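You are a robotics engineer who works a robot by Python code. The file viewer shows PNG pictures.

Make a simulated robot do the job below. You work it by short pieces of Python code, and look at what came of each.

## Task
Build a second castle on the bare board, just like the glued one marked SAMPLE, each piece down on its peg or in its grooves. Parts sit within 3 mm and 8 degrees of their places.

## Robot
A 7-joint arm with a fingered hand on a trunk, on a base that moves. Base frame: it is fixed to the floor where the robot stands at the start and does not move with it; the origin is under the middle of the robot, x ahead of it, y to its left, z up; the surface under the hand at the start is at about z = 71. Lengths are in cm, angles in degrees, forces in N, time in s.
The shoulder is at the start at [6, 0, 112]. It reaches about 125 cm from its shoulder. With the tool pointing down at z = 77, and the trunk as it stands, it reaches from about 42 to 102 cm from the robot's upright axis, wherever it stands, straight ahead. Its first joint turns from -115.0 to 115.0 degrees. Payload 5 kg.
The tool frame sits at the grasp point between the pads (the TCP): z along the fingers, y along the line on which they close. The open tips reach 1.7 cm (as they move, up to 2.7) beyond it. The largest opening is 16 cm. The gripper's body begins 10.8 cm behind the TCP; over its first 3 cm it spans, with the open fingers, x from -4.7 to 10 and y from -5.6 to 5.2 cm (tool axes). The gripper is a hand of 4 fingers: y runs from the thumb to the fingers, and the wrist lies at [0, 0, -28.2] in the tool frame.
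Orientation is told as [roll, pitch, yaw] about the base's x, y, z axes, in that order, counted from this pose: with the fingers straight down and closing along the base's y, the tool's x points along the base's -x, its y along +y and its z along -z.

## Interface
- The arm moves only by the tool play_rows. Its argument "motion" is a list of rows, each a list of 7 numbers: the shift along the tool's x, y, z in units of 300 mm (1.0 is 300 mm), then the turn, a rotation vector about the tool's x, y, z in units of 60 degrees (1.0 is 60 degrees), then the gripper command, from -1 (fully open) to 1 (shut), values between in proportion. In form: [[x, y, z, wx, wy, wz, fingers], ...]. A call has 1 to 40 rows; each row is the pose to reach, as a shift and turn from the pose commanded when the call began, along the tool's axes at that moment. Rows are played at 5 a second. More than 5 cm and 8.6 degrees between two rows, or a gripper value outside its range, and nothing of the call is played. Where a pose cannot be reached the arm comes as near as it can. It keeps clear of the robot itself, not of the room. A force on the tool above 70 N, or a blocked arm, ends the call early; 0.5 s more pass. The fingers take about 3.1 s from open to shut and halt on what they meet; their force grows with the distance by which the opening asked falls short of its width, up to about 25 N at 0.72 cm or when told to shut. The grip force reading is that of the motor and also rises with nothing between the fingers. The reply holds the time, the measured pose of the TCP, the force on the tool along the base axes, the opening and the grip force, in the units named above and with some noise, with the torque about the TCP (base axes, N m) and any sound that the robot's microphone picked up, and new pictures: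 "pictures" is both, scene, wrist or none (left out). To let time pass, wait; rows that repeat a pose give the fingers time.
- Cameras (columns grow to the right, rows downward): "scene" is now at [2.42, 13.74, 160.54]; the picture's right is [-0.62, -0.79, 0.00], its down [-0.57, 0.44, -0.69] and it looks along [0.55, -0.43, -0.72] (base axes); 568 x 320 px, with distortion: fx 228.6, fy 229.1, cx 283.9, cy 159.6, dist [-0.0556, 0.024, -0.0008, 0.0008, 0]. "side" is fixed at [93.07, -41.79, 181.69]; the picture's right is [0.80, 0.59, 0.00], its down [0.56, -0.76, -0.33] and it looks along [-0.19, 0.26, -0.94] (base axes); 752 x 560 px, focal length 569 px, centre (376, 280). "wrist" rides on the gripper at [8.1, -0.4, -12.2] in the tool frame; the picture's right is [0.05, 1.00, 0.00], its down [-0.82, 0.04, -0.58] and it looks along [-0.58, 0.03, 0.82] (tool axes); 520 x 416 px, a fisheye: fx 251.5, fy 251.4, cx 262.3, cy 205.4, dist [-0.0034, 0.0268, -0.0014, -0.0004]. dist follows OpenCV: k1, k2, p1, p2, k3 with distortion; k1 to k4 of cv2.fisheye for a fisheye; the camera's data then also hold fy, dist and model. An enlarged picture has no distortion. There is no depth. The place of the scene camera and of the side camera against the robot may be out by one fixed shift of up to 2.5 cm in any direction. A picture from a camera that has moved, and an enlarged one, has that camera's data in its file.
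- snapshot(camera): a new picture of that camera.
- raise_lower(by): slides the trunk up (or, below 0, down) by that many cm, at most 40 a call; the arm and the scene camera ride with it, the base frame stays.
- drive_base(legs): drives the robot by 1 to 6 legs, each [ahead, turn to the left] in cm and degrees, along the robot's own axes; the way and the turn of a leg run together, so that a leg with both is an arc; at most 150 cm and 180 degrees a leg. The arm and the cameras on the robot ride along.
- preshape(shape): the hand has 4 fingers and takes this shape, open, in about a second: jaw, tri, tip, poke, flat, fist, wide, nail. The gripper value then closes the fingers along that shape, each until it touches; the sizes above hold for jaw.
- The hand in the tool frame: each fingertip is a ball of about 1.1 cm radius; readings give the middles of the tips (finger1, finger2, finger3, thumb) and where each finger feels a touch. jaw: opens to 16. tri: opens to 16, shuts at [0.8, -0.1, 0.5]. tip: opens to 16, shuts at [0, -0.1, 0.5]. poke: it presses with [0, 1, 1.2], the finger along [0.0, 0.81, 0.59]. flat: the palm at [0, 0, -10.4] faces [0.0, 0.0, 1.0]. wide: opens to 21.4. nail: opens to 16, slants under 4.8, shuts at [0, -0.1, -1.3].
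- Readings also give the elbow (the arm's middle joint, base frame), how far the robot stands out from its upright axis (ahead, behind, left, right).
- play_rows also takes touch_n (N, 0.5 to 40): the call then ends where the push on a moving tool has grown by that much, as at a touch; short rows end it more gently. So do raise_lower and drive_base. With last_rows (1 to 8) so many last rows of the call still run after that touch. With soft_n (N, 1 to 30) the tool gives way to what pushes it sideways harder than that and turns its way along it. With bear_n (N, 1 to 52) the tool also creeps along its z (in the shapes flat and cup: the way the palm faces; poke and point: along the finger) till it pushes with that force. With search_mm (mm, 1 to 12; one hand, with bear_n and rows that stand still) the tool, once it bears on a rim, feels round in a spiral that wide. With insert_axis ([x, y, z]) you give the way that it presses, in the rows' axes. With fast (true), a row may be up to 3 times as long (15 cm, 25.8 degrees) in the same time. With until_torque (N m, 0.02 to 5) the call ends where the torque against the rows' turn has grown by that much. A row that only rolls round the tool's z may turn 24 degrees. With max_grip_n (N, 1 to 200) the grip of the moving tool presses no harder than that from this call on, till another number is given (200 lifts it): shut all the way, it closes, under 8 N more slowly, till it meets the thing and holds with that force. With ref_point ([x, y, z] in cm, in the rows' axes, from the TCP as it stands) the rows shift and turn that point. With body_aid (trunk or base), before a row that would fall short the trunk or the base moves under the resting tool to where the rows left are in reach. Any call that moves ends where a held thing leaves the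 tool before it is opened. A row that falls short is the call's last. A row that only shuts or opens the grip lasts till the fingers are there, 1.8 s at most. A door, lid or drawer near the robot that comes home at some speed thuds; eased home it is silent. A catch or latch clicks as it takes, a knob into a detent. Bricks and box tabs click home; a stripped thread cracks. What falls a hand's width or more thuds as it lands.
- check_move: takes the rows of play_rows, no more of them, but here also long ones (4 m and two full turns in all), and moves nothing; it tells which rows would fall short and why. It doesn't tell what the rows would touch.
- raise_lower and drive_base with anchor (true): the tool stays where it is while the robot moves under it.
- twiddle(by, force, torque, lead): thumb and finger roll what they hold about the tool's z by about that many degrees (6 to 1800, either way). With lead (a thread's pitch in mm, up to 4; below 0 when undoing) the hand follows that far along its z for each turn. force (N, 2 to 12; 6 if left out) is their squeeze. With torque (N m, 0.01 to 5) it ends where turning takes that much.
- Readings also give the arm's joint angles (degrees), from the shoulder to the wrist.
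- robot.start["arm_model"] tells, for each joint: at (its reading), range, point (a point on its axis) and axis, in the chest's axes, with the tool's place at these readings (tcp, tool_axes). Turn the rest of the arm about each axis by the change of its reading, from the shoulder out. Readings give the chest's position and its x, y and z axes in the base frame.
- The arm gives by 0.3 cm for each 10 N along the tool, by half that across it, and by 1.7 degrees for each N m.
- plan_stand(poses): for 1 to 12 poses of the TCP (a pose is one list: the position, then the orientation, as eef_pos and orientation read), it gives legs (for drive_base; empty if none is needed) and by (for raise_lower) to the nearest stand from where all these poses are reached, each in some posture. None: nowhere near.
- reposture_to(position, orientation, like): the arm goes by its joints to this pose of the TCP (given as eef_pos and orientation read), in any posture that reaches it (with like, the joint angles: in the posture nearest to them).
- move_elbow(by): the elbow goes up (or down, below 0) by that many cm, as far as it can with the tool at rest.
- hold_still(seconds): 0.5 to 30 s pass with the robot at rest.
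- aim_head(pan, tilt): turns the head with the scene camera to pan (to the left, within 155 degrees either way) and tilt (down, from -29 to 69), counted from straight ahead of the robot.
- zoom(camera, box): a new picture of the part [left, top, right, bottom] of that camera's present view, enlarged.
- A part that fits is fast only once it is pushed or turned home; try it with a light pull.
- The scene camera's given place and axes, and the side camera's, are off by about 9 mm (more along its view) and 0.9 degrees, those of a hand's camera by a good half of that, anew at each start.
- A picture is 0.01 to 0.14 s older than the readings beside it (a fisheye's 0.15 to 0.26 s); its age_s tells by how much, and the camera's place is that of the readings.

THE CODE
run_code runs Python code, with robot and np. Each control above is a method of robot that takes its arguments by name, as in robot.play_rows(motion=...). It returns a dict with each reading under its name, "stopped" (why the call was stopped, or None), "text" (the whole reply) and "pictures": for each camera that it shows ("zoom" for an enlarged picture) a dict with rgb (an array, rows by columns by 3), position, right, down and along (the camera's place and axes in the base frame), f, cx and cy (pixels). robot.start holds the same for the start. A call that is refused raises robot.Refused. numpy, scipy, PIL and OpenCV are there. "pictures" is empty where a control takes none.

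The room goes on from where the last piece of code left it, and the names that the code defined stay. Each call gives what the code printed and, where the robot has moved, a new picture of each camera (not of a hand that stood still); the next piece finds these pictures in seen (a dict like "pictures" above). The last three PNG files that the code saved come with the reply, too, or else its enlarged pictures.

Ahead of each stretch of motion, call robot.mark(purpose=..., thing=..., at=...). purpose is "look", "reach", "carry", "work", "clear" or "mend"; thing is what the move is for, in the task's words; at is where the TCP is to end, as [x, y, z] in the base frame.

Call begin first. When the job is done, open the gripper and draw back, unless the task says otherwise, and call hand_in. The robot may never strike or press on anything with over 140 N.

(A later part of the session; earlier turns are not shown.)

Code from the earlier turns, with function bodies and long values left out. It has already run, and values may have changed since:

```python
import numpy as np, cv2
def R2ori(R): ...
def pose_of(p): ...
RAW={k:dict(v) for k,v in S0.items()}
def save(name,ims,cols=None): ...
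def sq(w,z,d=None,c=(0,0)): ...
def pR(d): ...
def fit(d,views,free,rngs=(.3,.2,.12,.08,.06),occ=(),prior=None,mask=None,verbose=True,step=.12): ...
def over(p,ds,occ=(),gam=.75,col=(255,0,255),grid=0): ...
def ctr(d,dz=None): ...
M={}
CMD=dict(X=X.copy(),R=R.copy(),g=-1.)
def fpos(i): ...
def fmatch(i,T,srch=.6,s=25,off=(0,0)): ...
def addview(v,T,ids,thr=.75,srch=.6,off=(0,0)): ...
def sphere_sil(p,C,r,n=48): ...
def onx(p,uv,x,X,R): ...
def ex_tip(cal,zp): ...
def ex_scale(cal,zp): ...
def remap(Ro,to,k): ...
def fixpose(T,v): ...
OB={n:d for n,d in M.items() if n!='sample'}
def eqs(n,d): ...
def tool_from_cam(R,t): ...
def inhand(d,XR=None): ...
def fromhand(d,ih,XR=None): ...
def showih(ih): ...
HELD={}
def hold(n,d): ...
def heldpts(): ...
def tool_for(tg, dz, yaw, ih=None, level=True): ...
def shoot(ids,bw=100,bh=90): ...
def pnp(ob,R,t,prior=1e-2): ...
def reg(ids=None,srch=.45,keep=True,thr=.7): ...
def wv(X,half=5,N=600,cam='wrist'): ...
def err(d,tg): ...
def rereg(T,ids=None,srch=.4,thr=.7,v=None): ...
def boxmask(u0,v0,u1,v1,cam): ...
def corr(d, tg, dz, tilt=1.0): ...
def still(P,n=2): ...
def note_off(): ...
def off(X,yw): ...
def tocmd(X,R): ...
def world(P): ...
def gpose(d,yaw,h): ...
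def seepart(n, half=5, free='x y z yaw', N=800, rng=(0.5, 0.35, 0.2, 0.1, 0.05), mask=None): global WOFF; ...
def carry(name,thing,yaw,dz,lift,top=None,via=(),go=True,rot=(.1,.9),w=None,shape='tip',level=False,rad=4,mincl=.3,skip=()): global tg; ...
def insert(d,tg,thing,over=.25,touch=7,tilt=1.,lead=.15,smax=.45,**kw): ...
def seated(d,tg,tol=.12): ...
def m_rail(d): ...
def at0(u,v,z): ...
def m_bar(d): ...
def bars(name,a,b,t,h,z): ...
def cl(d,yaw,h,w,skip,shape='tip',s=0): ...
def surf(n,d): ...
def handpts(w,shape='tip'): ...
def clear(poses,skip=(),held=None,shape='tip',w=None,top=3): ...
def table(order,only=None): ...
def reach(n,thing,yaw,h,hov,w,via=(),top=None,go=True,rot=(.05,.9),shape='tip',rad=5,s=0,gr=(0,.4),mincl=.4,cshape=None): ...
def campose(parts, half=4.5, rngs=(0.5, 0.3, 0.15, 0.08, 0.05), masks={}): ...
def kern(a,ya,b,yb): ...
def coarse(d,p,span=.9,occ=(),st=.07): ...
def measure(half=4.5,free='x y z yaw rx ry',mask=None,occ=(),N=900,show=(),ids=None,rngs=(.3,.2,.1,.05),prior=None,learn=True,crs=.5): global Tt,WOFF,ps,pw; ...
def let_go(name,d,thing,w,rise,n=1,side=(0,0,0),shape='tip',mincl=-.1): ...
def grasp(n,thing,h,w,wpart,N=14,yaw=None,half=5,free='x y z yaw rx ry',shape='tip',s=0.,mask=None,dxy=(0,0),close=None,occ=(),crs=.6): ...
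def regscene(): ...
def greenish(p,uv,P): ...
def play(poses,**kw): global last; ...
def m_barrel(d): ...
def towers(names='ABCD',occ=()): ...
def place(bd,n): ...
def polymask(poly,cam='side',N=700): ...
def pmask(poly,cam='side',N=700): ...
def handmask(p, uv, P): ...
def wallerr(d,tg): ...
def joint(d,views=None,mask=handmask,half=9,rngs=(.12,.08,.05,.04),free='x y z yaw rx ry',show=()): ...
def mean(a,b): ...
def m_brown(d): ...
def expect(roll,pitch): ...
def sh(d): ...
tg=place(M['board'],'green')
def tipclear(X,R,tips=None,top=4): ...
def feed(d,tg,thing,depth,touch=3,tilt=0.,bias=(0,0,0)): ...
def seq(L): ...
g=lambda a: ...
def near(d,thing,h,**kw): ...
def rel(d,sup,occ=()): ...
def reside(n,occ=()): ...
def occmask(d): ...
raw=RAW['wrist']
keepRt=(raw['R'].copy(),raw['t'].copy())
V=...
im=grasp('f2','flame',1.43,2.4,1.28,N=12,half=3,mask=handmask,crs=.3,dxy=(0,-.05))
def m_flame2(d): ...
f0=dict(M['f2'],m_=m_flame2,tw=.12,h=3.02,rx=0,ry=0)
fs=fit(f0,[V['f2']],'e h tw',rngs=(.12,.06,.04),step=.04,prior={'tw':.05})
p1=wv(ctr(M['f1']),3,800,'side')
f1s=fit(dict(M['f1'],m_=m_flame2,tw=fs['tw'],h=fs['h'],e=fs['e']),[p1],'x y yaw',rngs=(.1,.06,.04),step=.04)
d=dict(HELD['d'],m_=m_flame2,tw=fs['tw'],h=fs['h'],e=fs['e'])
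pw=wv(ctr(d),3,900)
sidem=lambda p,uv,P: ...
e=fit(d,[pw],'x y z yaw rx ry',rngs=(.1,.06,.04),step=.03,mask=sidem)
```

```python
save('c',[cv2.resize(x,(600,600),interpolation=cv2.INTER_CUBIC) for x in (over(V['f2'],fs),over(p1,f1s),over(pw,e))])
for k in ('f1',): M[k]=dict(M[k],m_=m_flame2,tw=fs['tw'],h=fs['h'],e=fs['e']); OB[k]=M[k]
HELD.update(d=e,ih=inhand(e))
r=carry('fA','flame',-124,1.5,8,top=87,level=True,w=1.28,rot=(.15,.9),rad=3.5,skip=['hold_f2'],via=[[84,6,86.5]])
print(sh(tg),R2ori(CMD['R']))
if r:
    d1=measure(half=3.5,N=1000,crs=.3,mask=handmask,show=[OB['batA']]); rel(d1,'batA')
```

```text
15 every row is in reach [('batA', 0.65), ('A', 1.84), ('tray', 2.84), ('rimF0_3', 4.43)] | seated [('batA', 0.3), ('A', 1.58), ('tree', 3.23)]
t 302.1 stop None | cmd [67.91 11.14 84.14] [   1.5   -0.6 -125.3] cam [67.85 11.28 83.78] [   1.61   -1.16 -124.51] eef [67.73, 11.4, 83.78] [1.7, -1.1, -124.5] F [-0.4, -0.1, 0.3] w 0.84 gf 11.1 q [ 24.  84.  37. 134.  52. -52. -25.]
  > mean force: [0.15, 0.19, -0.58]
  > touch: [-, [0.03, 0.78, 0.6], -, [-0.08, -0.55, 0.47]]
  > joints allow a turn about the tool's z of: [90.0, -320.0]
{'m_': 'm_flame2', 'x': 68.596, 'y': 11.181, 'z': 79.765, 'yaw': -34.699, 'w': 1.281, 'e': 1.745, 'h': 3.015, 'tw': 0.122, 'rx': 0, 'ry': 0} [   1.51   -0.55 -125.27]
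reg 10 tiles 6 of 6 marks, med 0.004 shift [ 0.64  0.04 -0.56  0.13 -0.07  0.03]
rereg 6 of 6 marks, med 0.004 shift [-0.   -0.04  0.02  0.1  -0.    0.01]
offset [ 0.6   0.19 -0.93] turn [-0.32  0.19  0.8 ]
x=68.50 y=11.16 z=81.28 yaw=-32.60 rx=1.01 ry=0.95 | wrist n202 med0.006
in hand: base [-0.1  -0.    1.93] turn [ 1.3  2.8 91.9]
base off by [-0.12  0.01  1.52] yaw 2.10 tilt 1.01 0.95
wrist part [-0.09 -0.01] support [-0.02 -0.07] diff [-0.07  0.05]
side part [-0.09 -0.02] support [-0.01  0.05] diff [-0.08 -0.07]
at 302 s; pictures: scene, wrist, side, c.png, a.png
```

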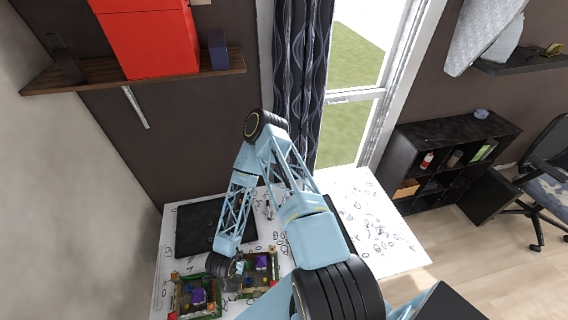

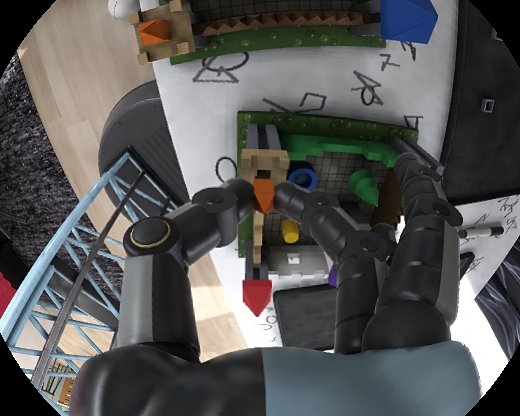

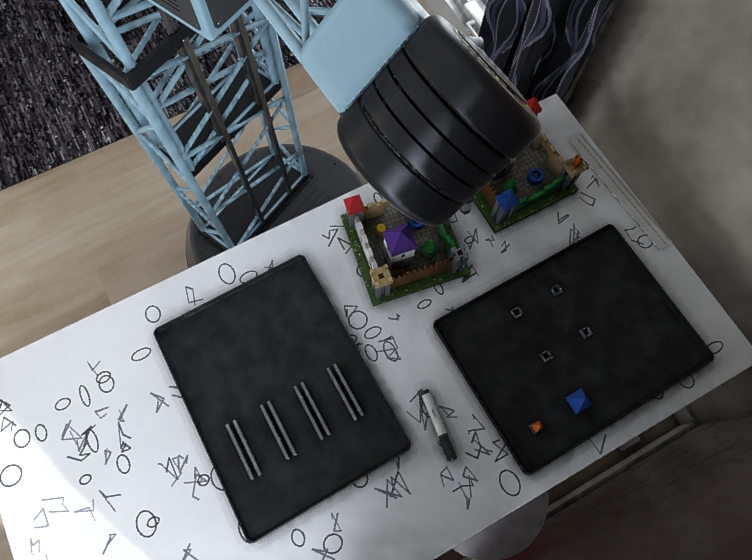

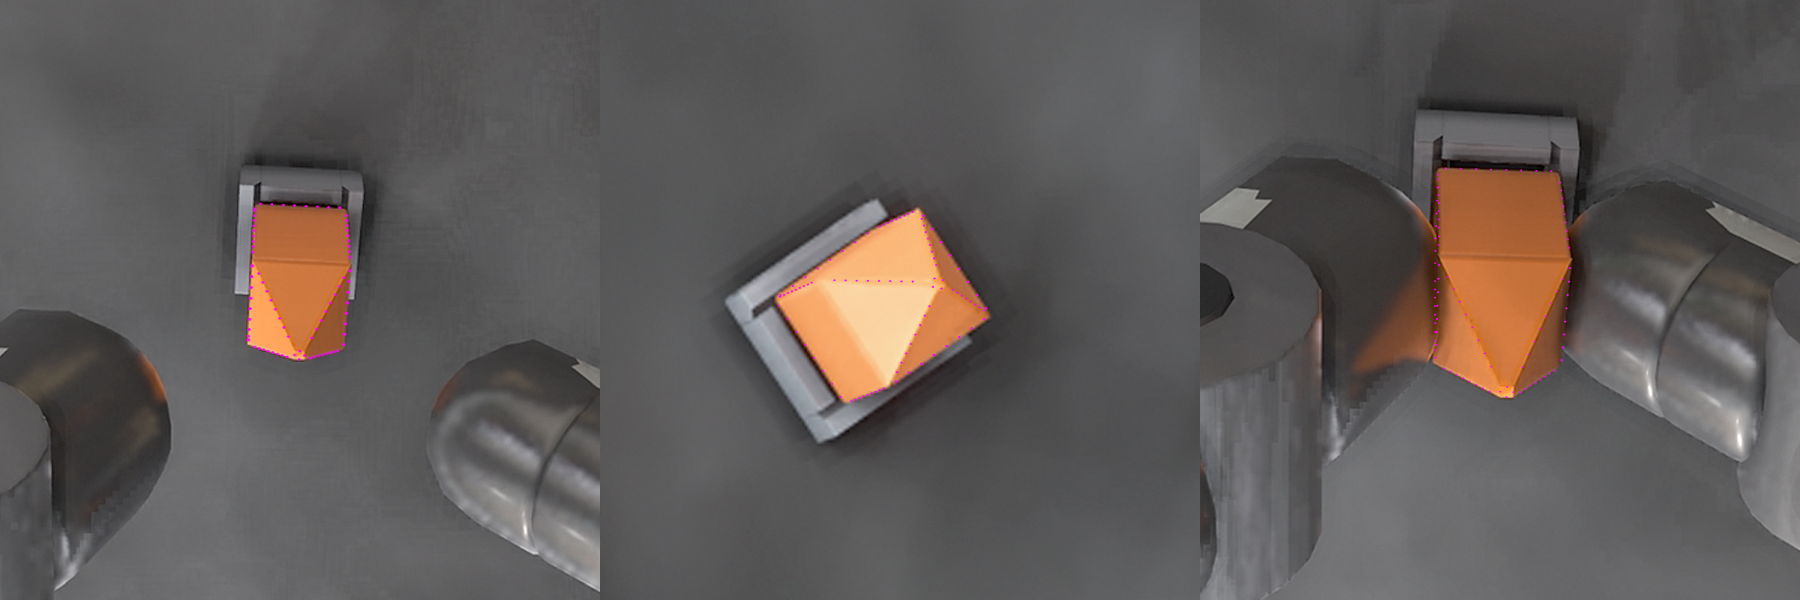

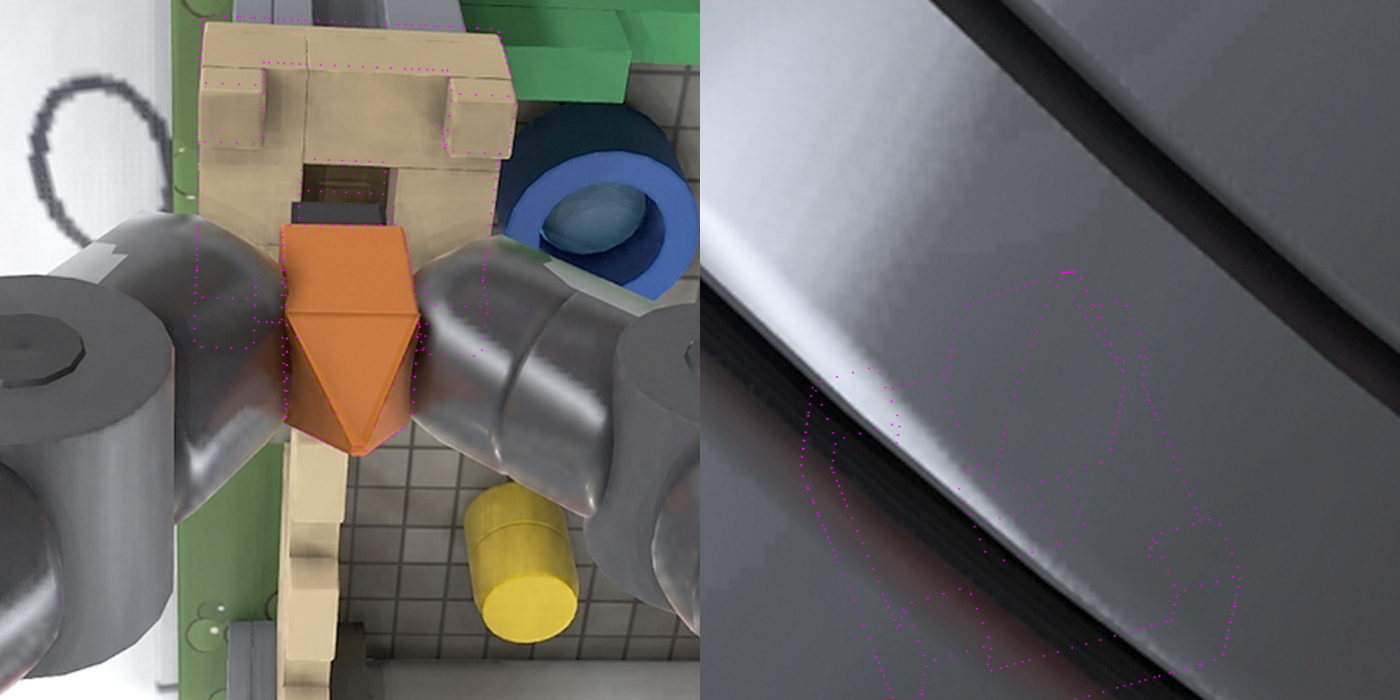

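```python
def m_flame3(d): return [np.array(sq(d['w'],0)+sq(d['w'],d['e'])), np.array(sq(d['w']-.09,d['e']+.03)+sq(d['tw'],d['h'])), np.array(sq(d['pw'],-d['pl'])+sq(d['pw'],0))]
d=dict(d1,m_=m_flame3,pw=1.0,pl=.8); pw=wv(ctr(d)-[0,0,1],3.2,1100)
e=fit(d,[pw],'x y z yaw rx ry pl',rngs=(.12,.08,.05,.04),step=.03,mask=handmask); showih(inhand(e))
b=fit(OB['batA'],[pw],'x y yaw',rngs=(.12,.06,.04),step=.04,mask=handmask,occ=[e]); b2=fit(OB['batA'],[pw],'x y z yaw',rngs=(.12,.06,.04),step=.04,mask=handmask,occ=[e])
a2=fit(OB['A'],[wv(ctr(OB['A']),5,900)],'x y',rngs=(.12,.06,.04),step=.05,mask=handmask,occ=[e,b,OB['green']]); print(sh(OB['A']))
def pegtip(e): 
    zc=np.array([0,0,e.get('zc',0)]); return np.array([e['x'],e['y'],e['z']])+zc-pR(e)@zc+pR(e)@[0,0,-.8]
print('peg tip - hole',(pegtip(e)-[b['x'],b['y'],b['z']+b['e']]).round(3))
save('d',[over(pw,[e,b],occ=[e],gam=.6)])
```

```text
x=68.65 y=11.46 z=81.76 yaw=-33.37 rx=-0.82 ry=2.27 pl=0.75 | wrist n610 med0.006
in hand: base [ 0.16 -0.04  1.44] turn [-1.   3.  91.1]
x=68.58 y=11.11 yaw=-34.49 | wrist n592 med0.005
x=68.59 y=11.14 z=78.65 yaw=-34.57 | wrist n594 med0.003
x=68.61 y=11.17 | wrist n577 med0.004
{'m_': 'm_tower', 'x': 68.64, 'y': 11.18, 'z': 71.584, 'yaw': 55.6, 'w': 2.8, 'g': 0.88, 'core': 1.8, 'hole': 1.08, 'h': 7.0, 'rx': 0, 'ry': 0, 'zc': 0}
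peg tip - hole [-0.02  0.32  1.19]
at 302 s; pictures: d.png
```

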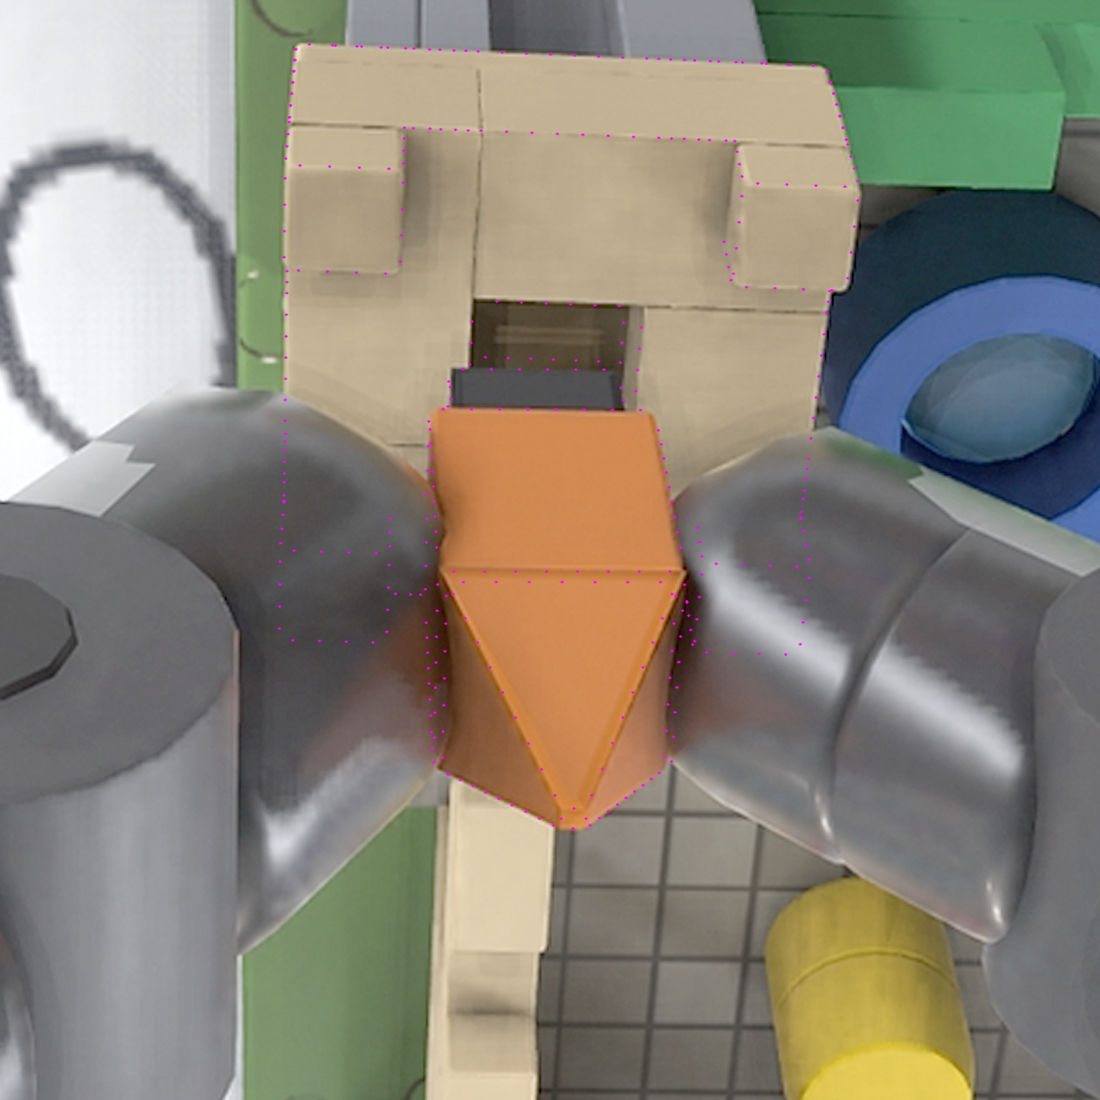

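```python
def m_flame3(d): return [np.array(sq(d['w'],0)+sq(d['w'],d['e'])), np.array(sq(d['w']-.01,d['e'])+sq(d['tw'],d['h'])), np.array(sq(d['pw'],-d['pl'])+sq(d['pw'],0))]
def flamefit(d,zin=1.9,free='x y yaw rx ry'):
    global pw
    pw=wv(ctr(d)-[0,0,1],3.2,1100)
    for it in range(2):
        d=dict(d,z=d['z']+inhand(d)[0][2]-zin); d=fit(d,[pw],free,rngs=(.1,.06,.04),step=.03,mask=handmask,verbose=it==1)
    showih(inhand(d)); return d
d=dict(d1,m_=m_flame3,pw=1.0,pl=.65)
for zin in (1.8,2.0,1.9):
    e=flamefit(d,zin,'x y yaw rx ry pl pw'); print('   peg tip - hole',(pegtip(e)-[b['x'],b['y'],b['z']+b['e']]).round(3))
save('d',[over(pw,[e,b],occ=[e],gam=.6)])
```

```text
x=68.53 y=11.25 yaw=-33.91 rx=0.71 ry=1.48 pl=0.70 pw=1.02 | wrist n556 med0.005
in hand: base [-0.03 -0.03  1.8 ] turn [ 0.7  3.2 90.6]
   peg tip - hole [-0.1   0.16  0.84]
x=68.47 y=11.12 yaw=-33.51 rx=1.65 ry=1.08 pl=0.68 pw=1.03 | wrist n540 med0.007
in hand: base [-0.14 -0.02  2.  ] turn [ 1.7  3.3 91. ]
   peg tip - hole [-0.15  0.07  0.64]
x=68.50 y=11.19 yaw=-33.91 rx=1.20 ry=1.26 pl=0.69 pw=1.02 | wrist n560 med0.005
in hand: base [-0.08 -0.02  1.9 ] turn [ 1.2  3.2 90.6]
   peg tip - hole [-0.13  0.12  0.74]
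at 302 s; pictures: d.png
```

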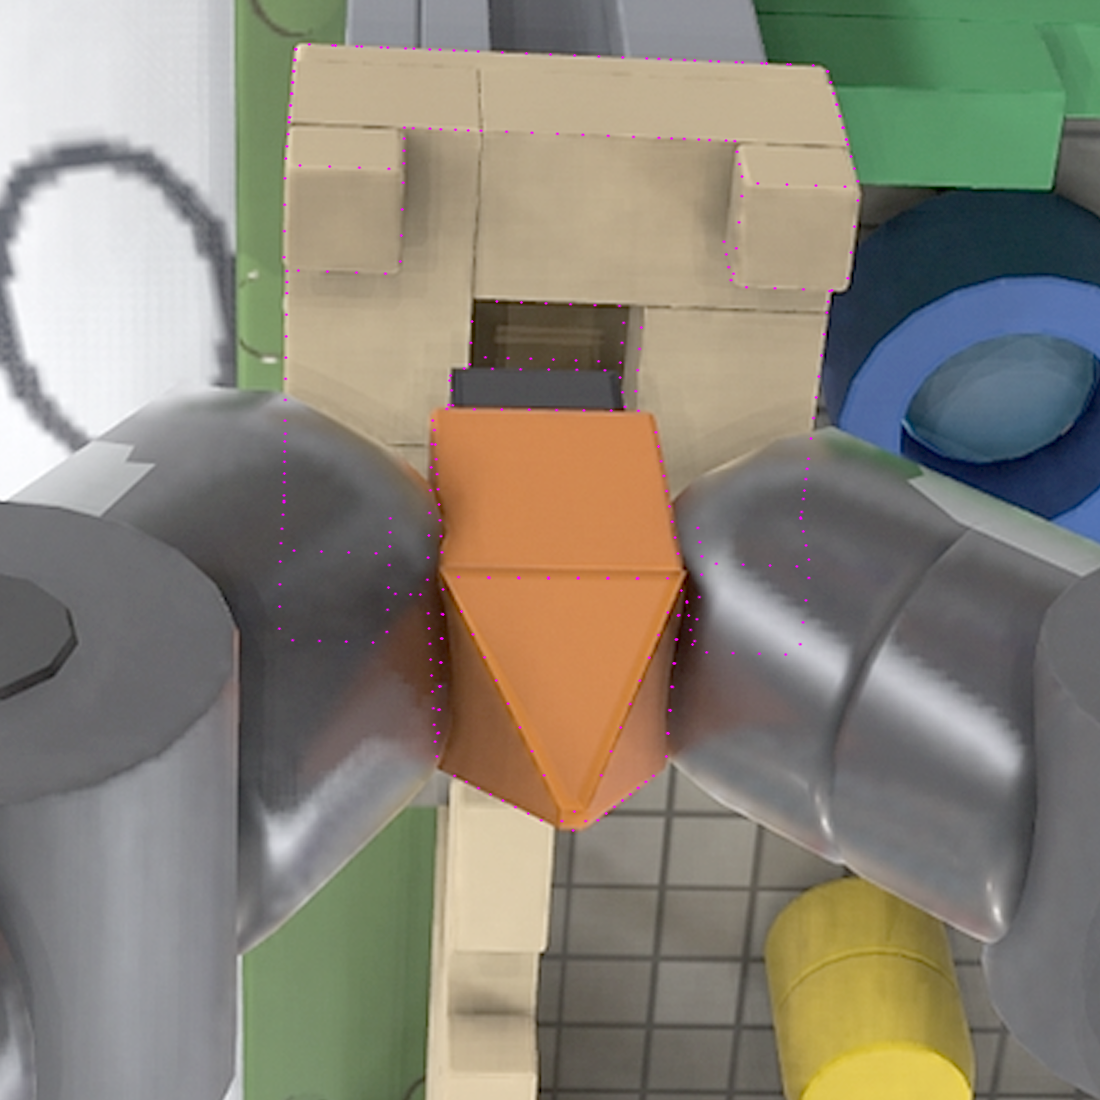

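```python
def flametg(e,sup):
    global tg
    b=fit(OB[sup],[pw],'x y z yaw',rngs=(.15,.08,.05,.04),step=.04,mask=handmask,occ=[e])
    t=pegtip(e)-(np.array([e['x'],e['y'],e['z']])+np.array([0,0,e['zc']])-pR(e)@[0,0,e['zc']])
    tg=dict(tg,x=b['x']-t[0]*.7,y=b['y']-t[1]*.7,z=b['z']+b['e'],yaw=b['yaw'])
    v=pegtip(e)-[b['x'],b['y'],b['z']+b['e']]; print('peg tip - hole',v.round(3),'in tool',(CMD['R'].T@v).round(3)); return b
e=flamefit(dict(e,pl=.69,pw=1.01),1.86); HELD.update(d=e,ih=inhand(e)); b=flametg(e,'batA')
r=near(e,'flame',1.08)
def flamemeasure(sup,zin):
    d=measure(half=3.5,N=800,crs=0,mask=handmask,learn=False,free='x y',rngs=(.15,.08))
    e=flamefit(d,zin); HELD.update(d=e,ih=inhand(e)); b=flametg(e,sup); err(e,tg); save('d',[over(pw,[e,b],occ=[e],gam=.6)]); return e,b
e,b=flamemeasure('batA',1.86)
```

```text
x=68.51 y=11.21 yaw=-33.89 rx=1.13 ry=1.31 | wrist n554 med0.005
in hand: base [-0.06 -0.03  1.86] turn [ 1.1  3.2 90.6]
x=68.59 y=11.14 z=78.65 yaw=-34.57 | wrist n594 med0.004
peg tip - hole [-0.13  0.12  0.72] in tool [ 0.02 -0.15 -0.72]
base off by [-0.12  0.11  1.52] yaw 0.67 tilt 1.13 1.31
t 303.0 stop None | cmd [68.03 11.02 83.7 ] [   1.5   -0.6 -125.9] cam [67.91 11.09 83.35] [   1.58   -1.23 -125.24] eef [67.73, 11.2, 83.25] [1.8, -1.0, -125.4] F [-0.2, 0.4, -0.6] w 0.84 gf 11.7 q [ 24.  84.  37. 133.  52. -52. -24.]
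  > mean force: [-0.17, -0.1, -0.06]
  > touch: [-, [-0.01, 0.78, 0.64], -, [0.04, -0.56, 0.43]]
  > joints allow a turn about the tool's z of: [90.0, -320.0]
reg 11 tiles 7 of 7 marks, med 0.005 shift [ 0.59  0.18 -0.62  0.06 -0.08 -0.01]
rereg 7 of 7 marks, med 0.004 shift [ 0.01  0.01  0.   -0.01  0.02 -0.02]
x=68.52 y=11.18 | wrist n293 med0.008
in hand: base [-0.05 -0.03  1.86] turn [ 1.1  3.2 90.6]
base off by [-0.12  0.07  1.03] yaw -0.12 tilt 0.93 1.38
x=68.52 y=11.18 yaw=-35.00 rx=0.85 ry=1.44 | wrist n549 med0.005
in hand: base [-0.06 -0.03  1.86] turn [ 1.   3.3 90.3]
x=68.58 y=11.17 z=78.61 yaw=-34.69 | wrist n563 med0.003
peg tip - hole [-0.12  0.04  0.27] in tool [-0.04 -0.11 -0.27]
base off by [-0.12  0.03  1.07] yaw -0.30 tilt 0.85 1.44
at 303 s; pictures: scene, wrist, side, a.png, d.png
```

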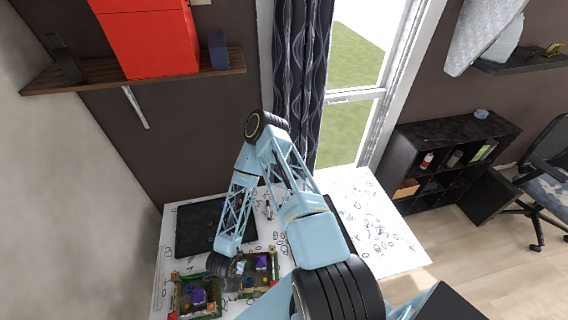

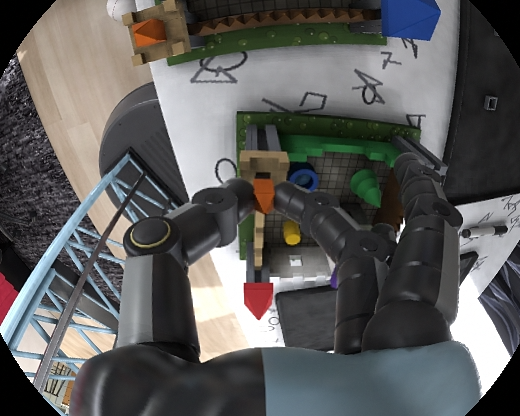

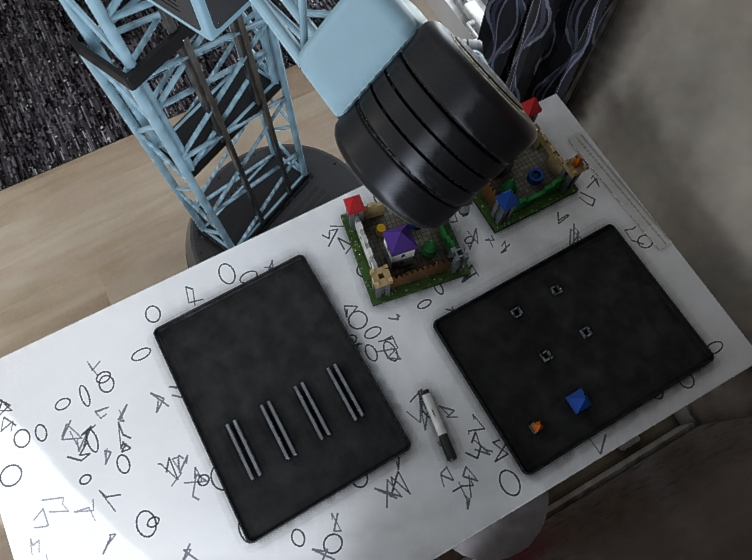

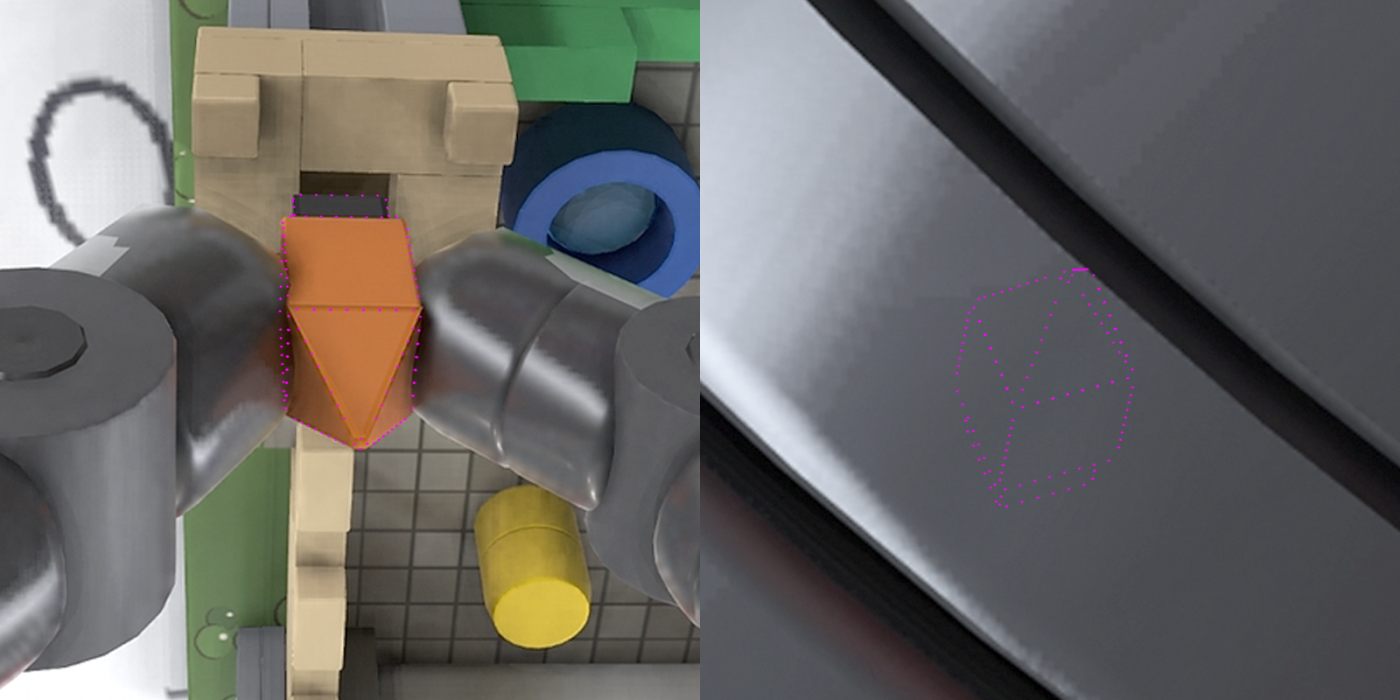

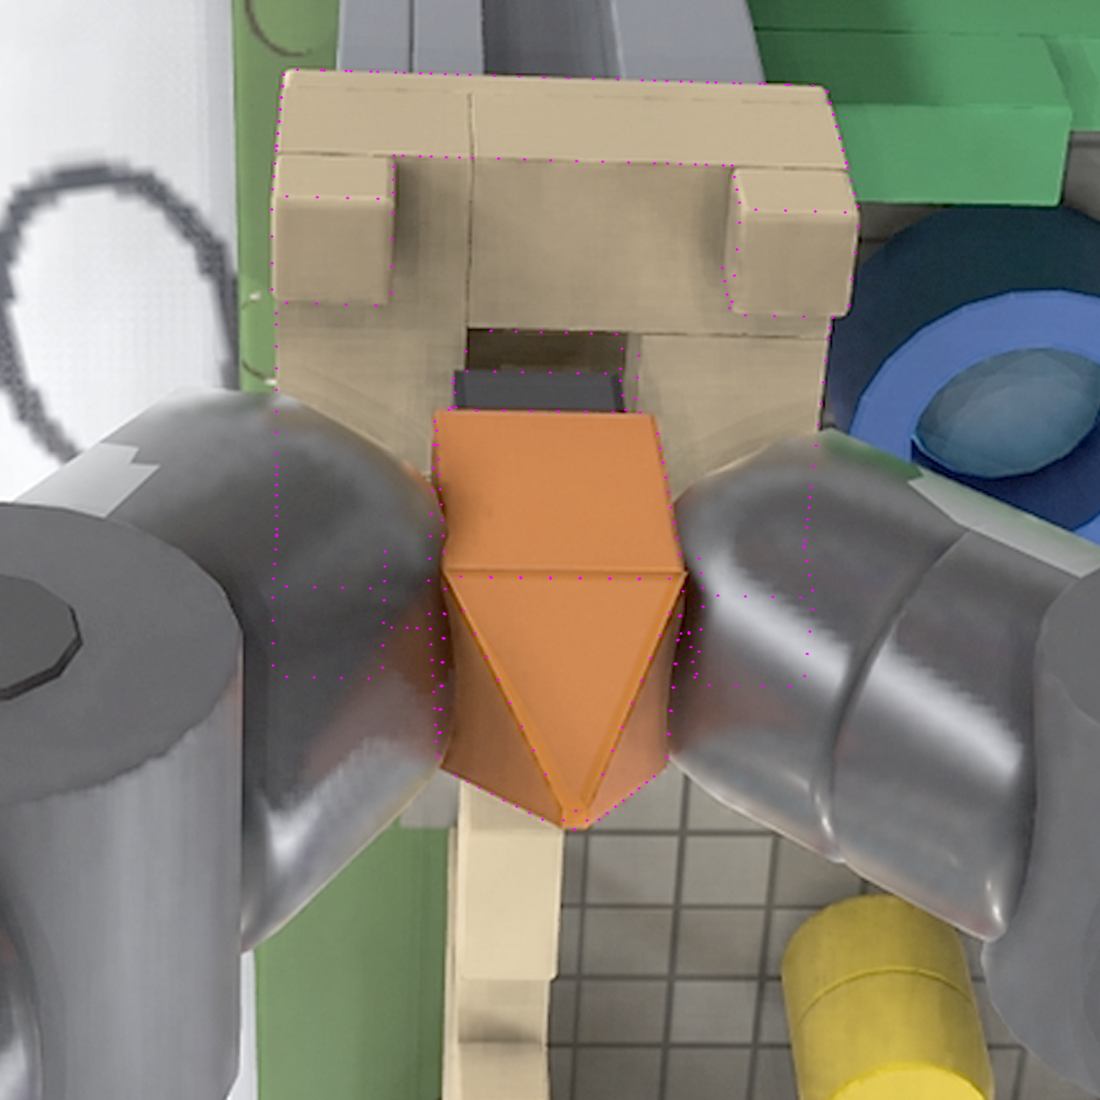

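```python
r=near(dict(e,yaw=tg['yaw']),'flame',.95)
e,b=flamemeasure('batA',1.86)
```

```text
base off by [-0.12  0.03  1.07] yaw 0.00 tilt 0.85 1.44
t 303.9 stop None | cmd [68.15 10.99 83.59] [   1.5   -0.6 -125.9] cam [68.02 11.21 83.21] [   1.57   -1.06 -125.36] eef [67.9, 11.14, 83.23] [1.8, -1.0, -125.4] F [-0.1, -0.3, 0.5] w 0.84 gf 11.9 q [ 24.  84.  36. 133.  52. -51. -24.]
  > mean force: [-0.13, 0.16, -0.31]
  > touch: [-, [-0.04, 0.69, 0.63], -, [-0.08, -0.54, 0.39]]
  > joints allow a turn about the tool's z of: [90.0, -320.0]
reg 11 tiles 7 of 7 marks, med 0.004 shift [ 0.67  0.03 -0.62 -0.11 -0.01  0.1 ]
rereg 7 of 7 marks, med 0.005 shift [ 0.03  0.01  0.   -0.02  0.05 -0.01]
x=68.72 y=11.10 | wrist n291 med0.008
in hand: base [-0.06 -0.03  1.86] turn [ 1.   3.3 90.3]
base off by [ 0.09 -0.04  0.96] yaw -0.32 tilt 0.82 1.45
x=68.71 y=11.11 yaw=-35.00 rx=0.84 ry=1.45 | wrist n549 med0.005
in hand: base [-0.06 -0.03  1.86] turn [ 1.1  3.3 90.3]
x=68.59 y=11.18 z=78.60 yaw=-34.77 | wrist n565 med0.004
peg tip - hole [ 0.07 -0.04  0.17] in tool [ 0.01  0.09 -0.16]
base off by [ 0.08 -0.04  0.96] yaw -0.22 tilt 0.84 1.45
at 304 s; pictures: scene, wrist, side, a.png, d.png
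```

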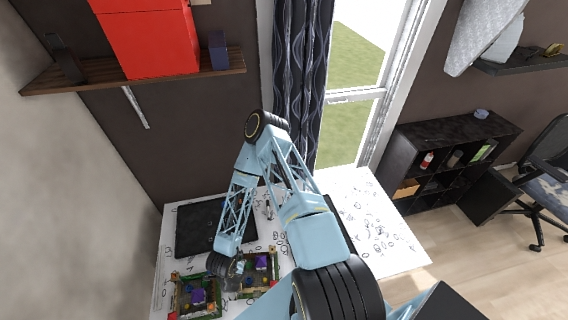

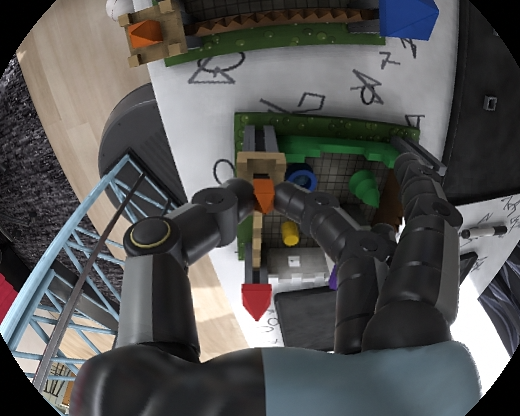

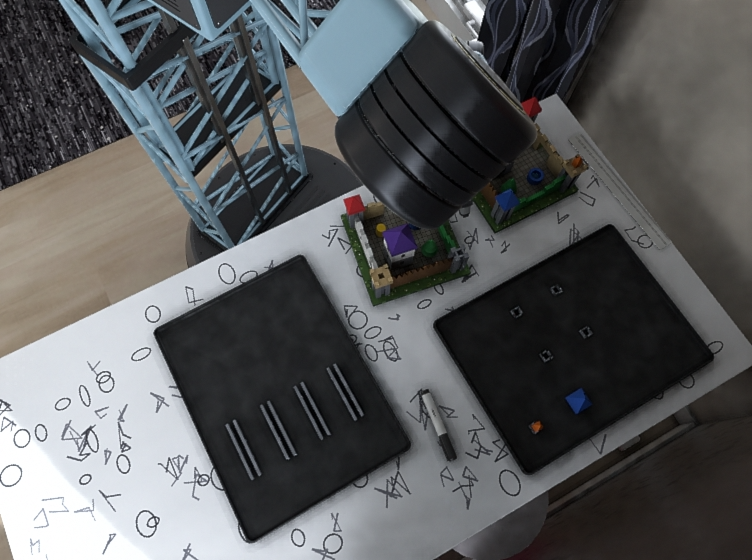

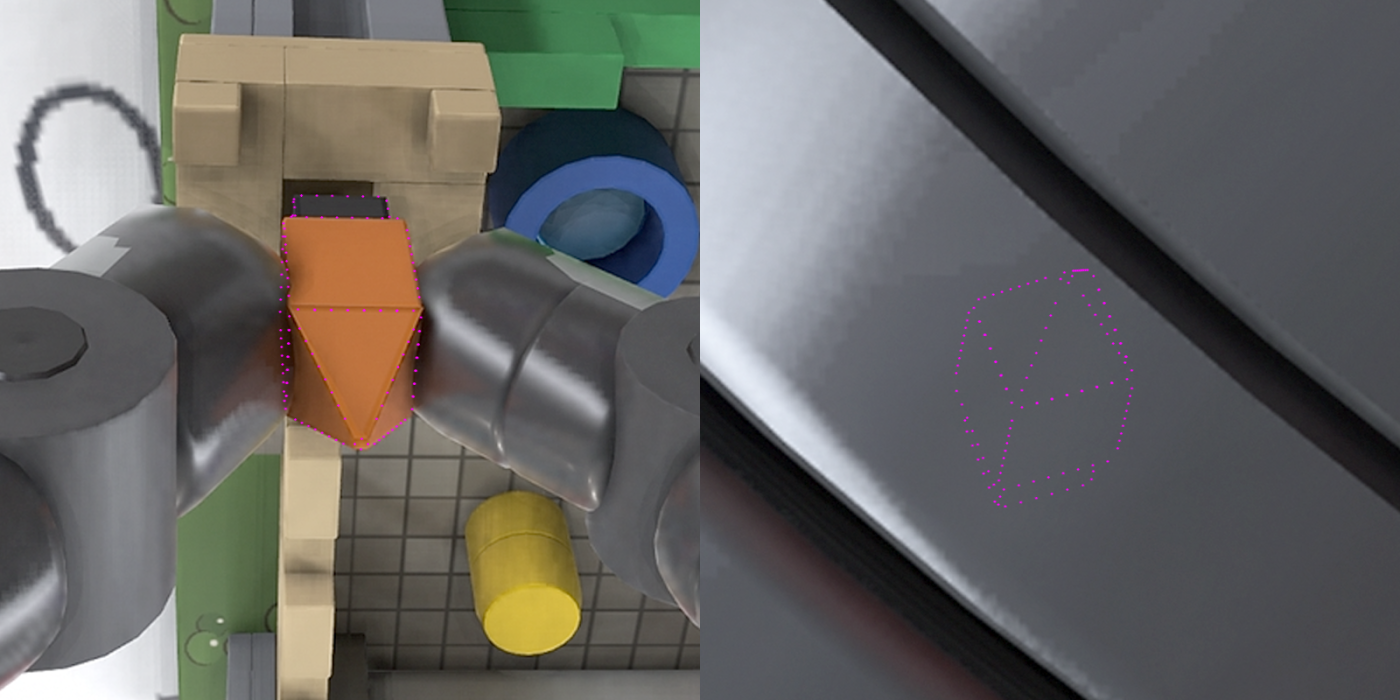

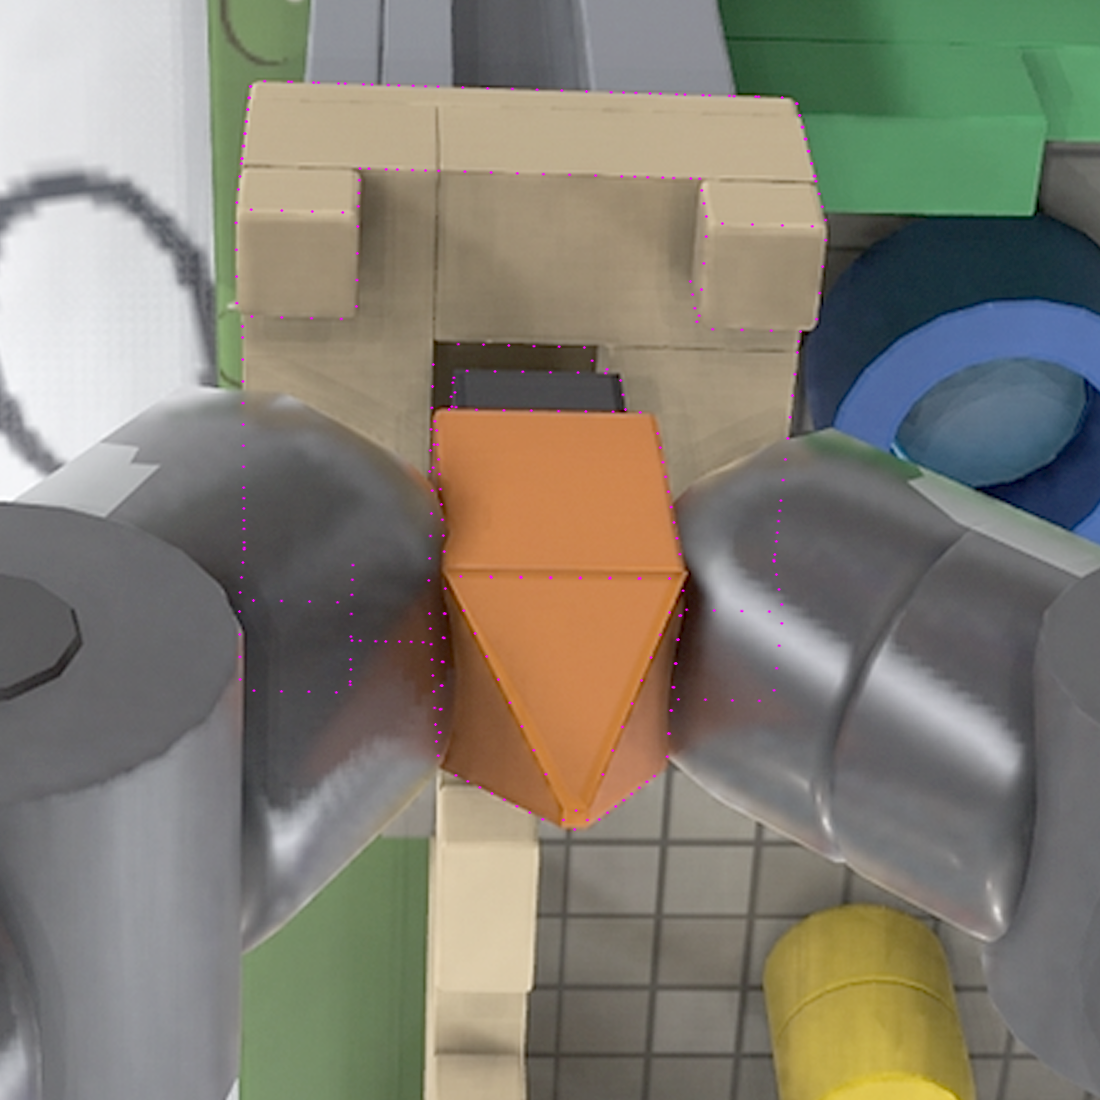

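```python
dm=dict(e,x=e['x']-.02,y=e['y']+.01,yaw=tg['yaw'])
r=insert(dm,tg,'flame',lead=.03,over=.15,touch=4,tilt=0)
e,b=flamemeasure('batA',1.86); seated(e,tg)
```

```text
base off by [ 0.06 -0.03  0.96] yaw 0.00 tilt 0.84 1.45
t 305.7 stop None | cmd [68.09 11.03 82.47] [   1.5   -0.6 -125.9] cam [67.96 11.08 82.13] [   1.67   -1.11 -125.34] eef [67.94, 11.21, 82.16] [1.8, -1.0, -125.4] F [1.0, 0.1, 2.9] w 0.87 gf 11.8 q [ 24.  85.  36. 132.  51. -52. -24.]
  > touch: [-, [0.12, 0.75, 0.84], -, [0.05, -0.69, 0.33]]
  > joints allow a turn about the tool's z of: [90.0, -320.0]
reg 11 tiles 5 of 5 marks, med 0.004 shift [ 0.69  0.17 -0.56  0.04 -0.07  0.06]
rereg 5 of 5 marks, med 0.003 shift [ 0.02  0.01  0.01 -0.01  0.03 -0.01]
x=68.67 y=11.16 | wrist n294 med0.010
in hand: base [-0.06 -0.04  1.86] turn [ 1.1  3.3 90.3]
base off by [ 0.03  0.01 -0.08] yaw -0.24 tilt 0.89 1.32
x=68.67 y=11.16 yaw=-34.87 rx=0.04 ry=1.02 | wrist n540 med0.004
in hand: base [-0.07 -0.02  1.86] turn [ 0.5  2.5 90.4]
x=68.61 y=11.23 z=78.58 yaw=-34.73 | wrist n478 med0.003
peg tip - hole [ 0.01 -0.07 -0.86] in tool [-0.04  0.03  0.86]
base off by [ 0.02 -0.07 -0.06] yaw -0.15 tilt 0.04 1.02
seated
at 306 s; pictures: scene, wrist, side, a.png, d.png
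```

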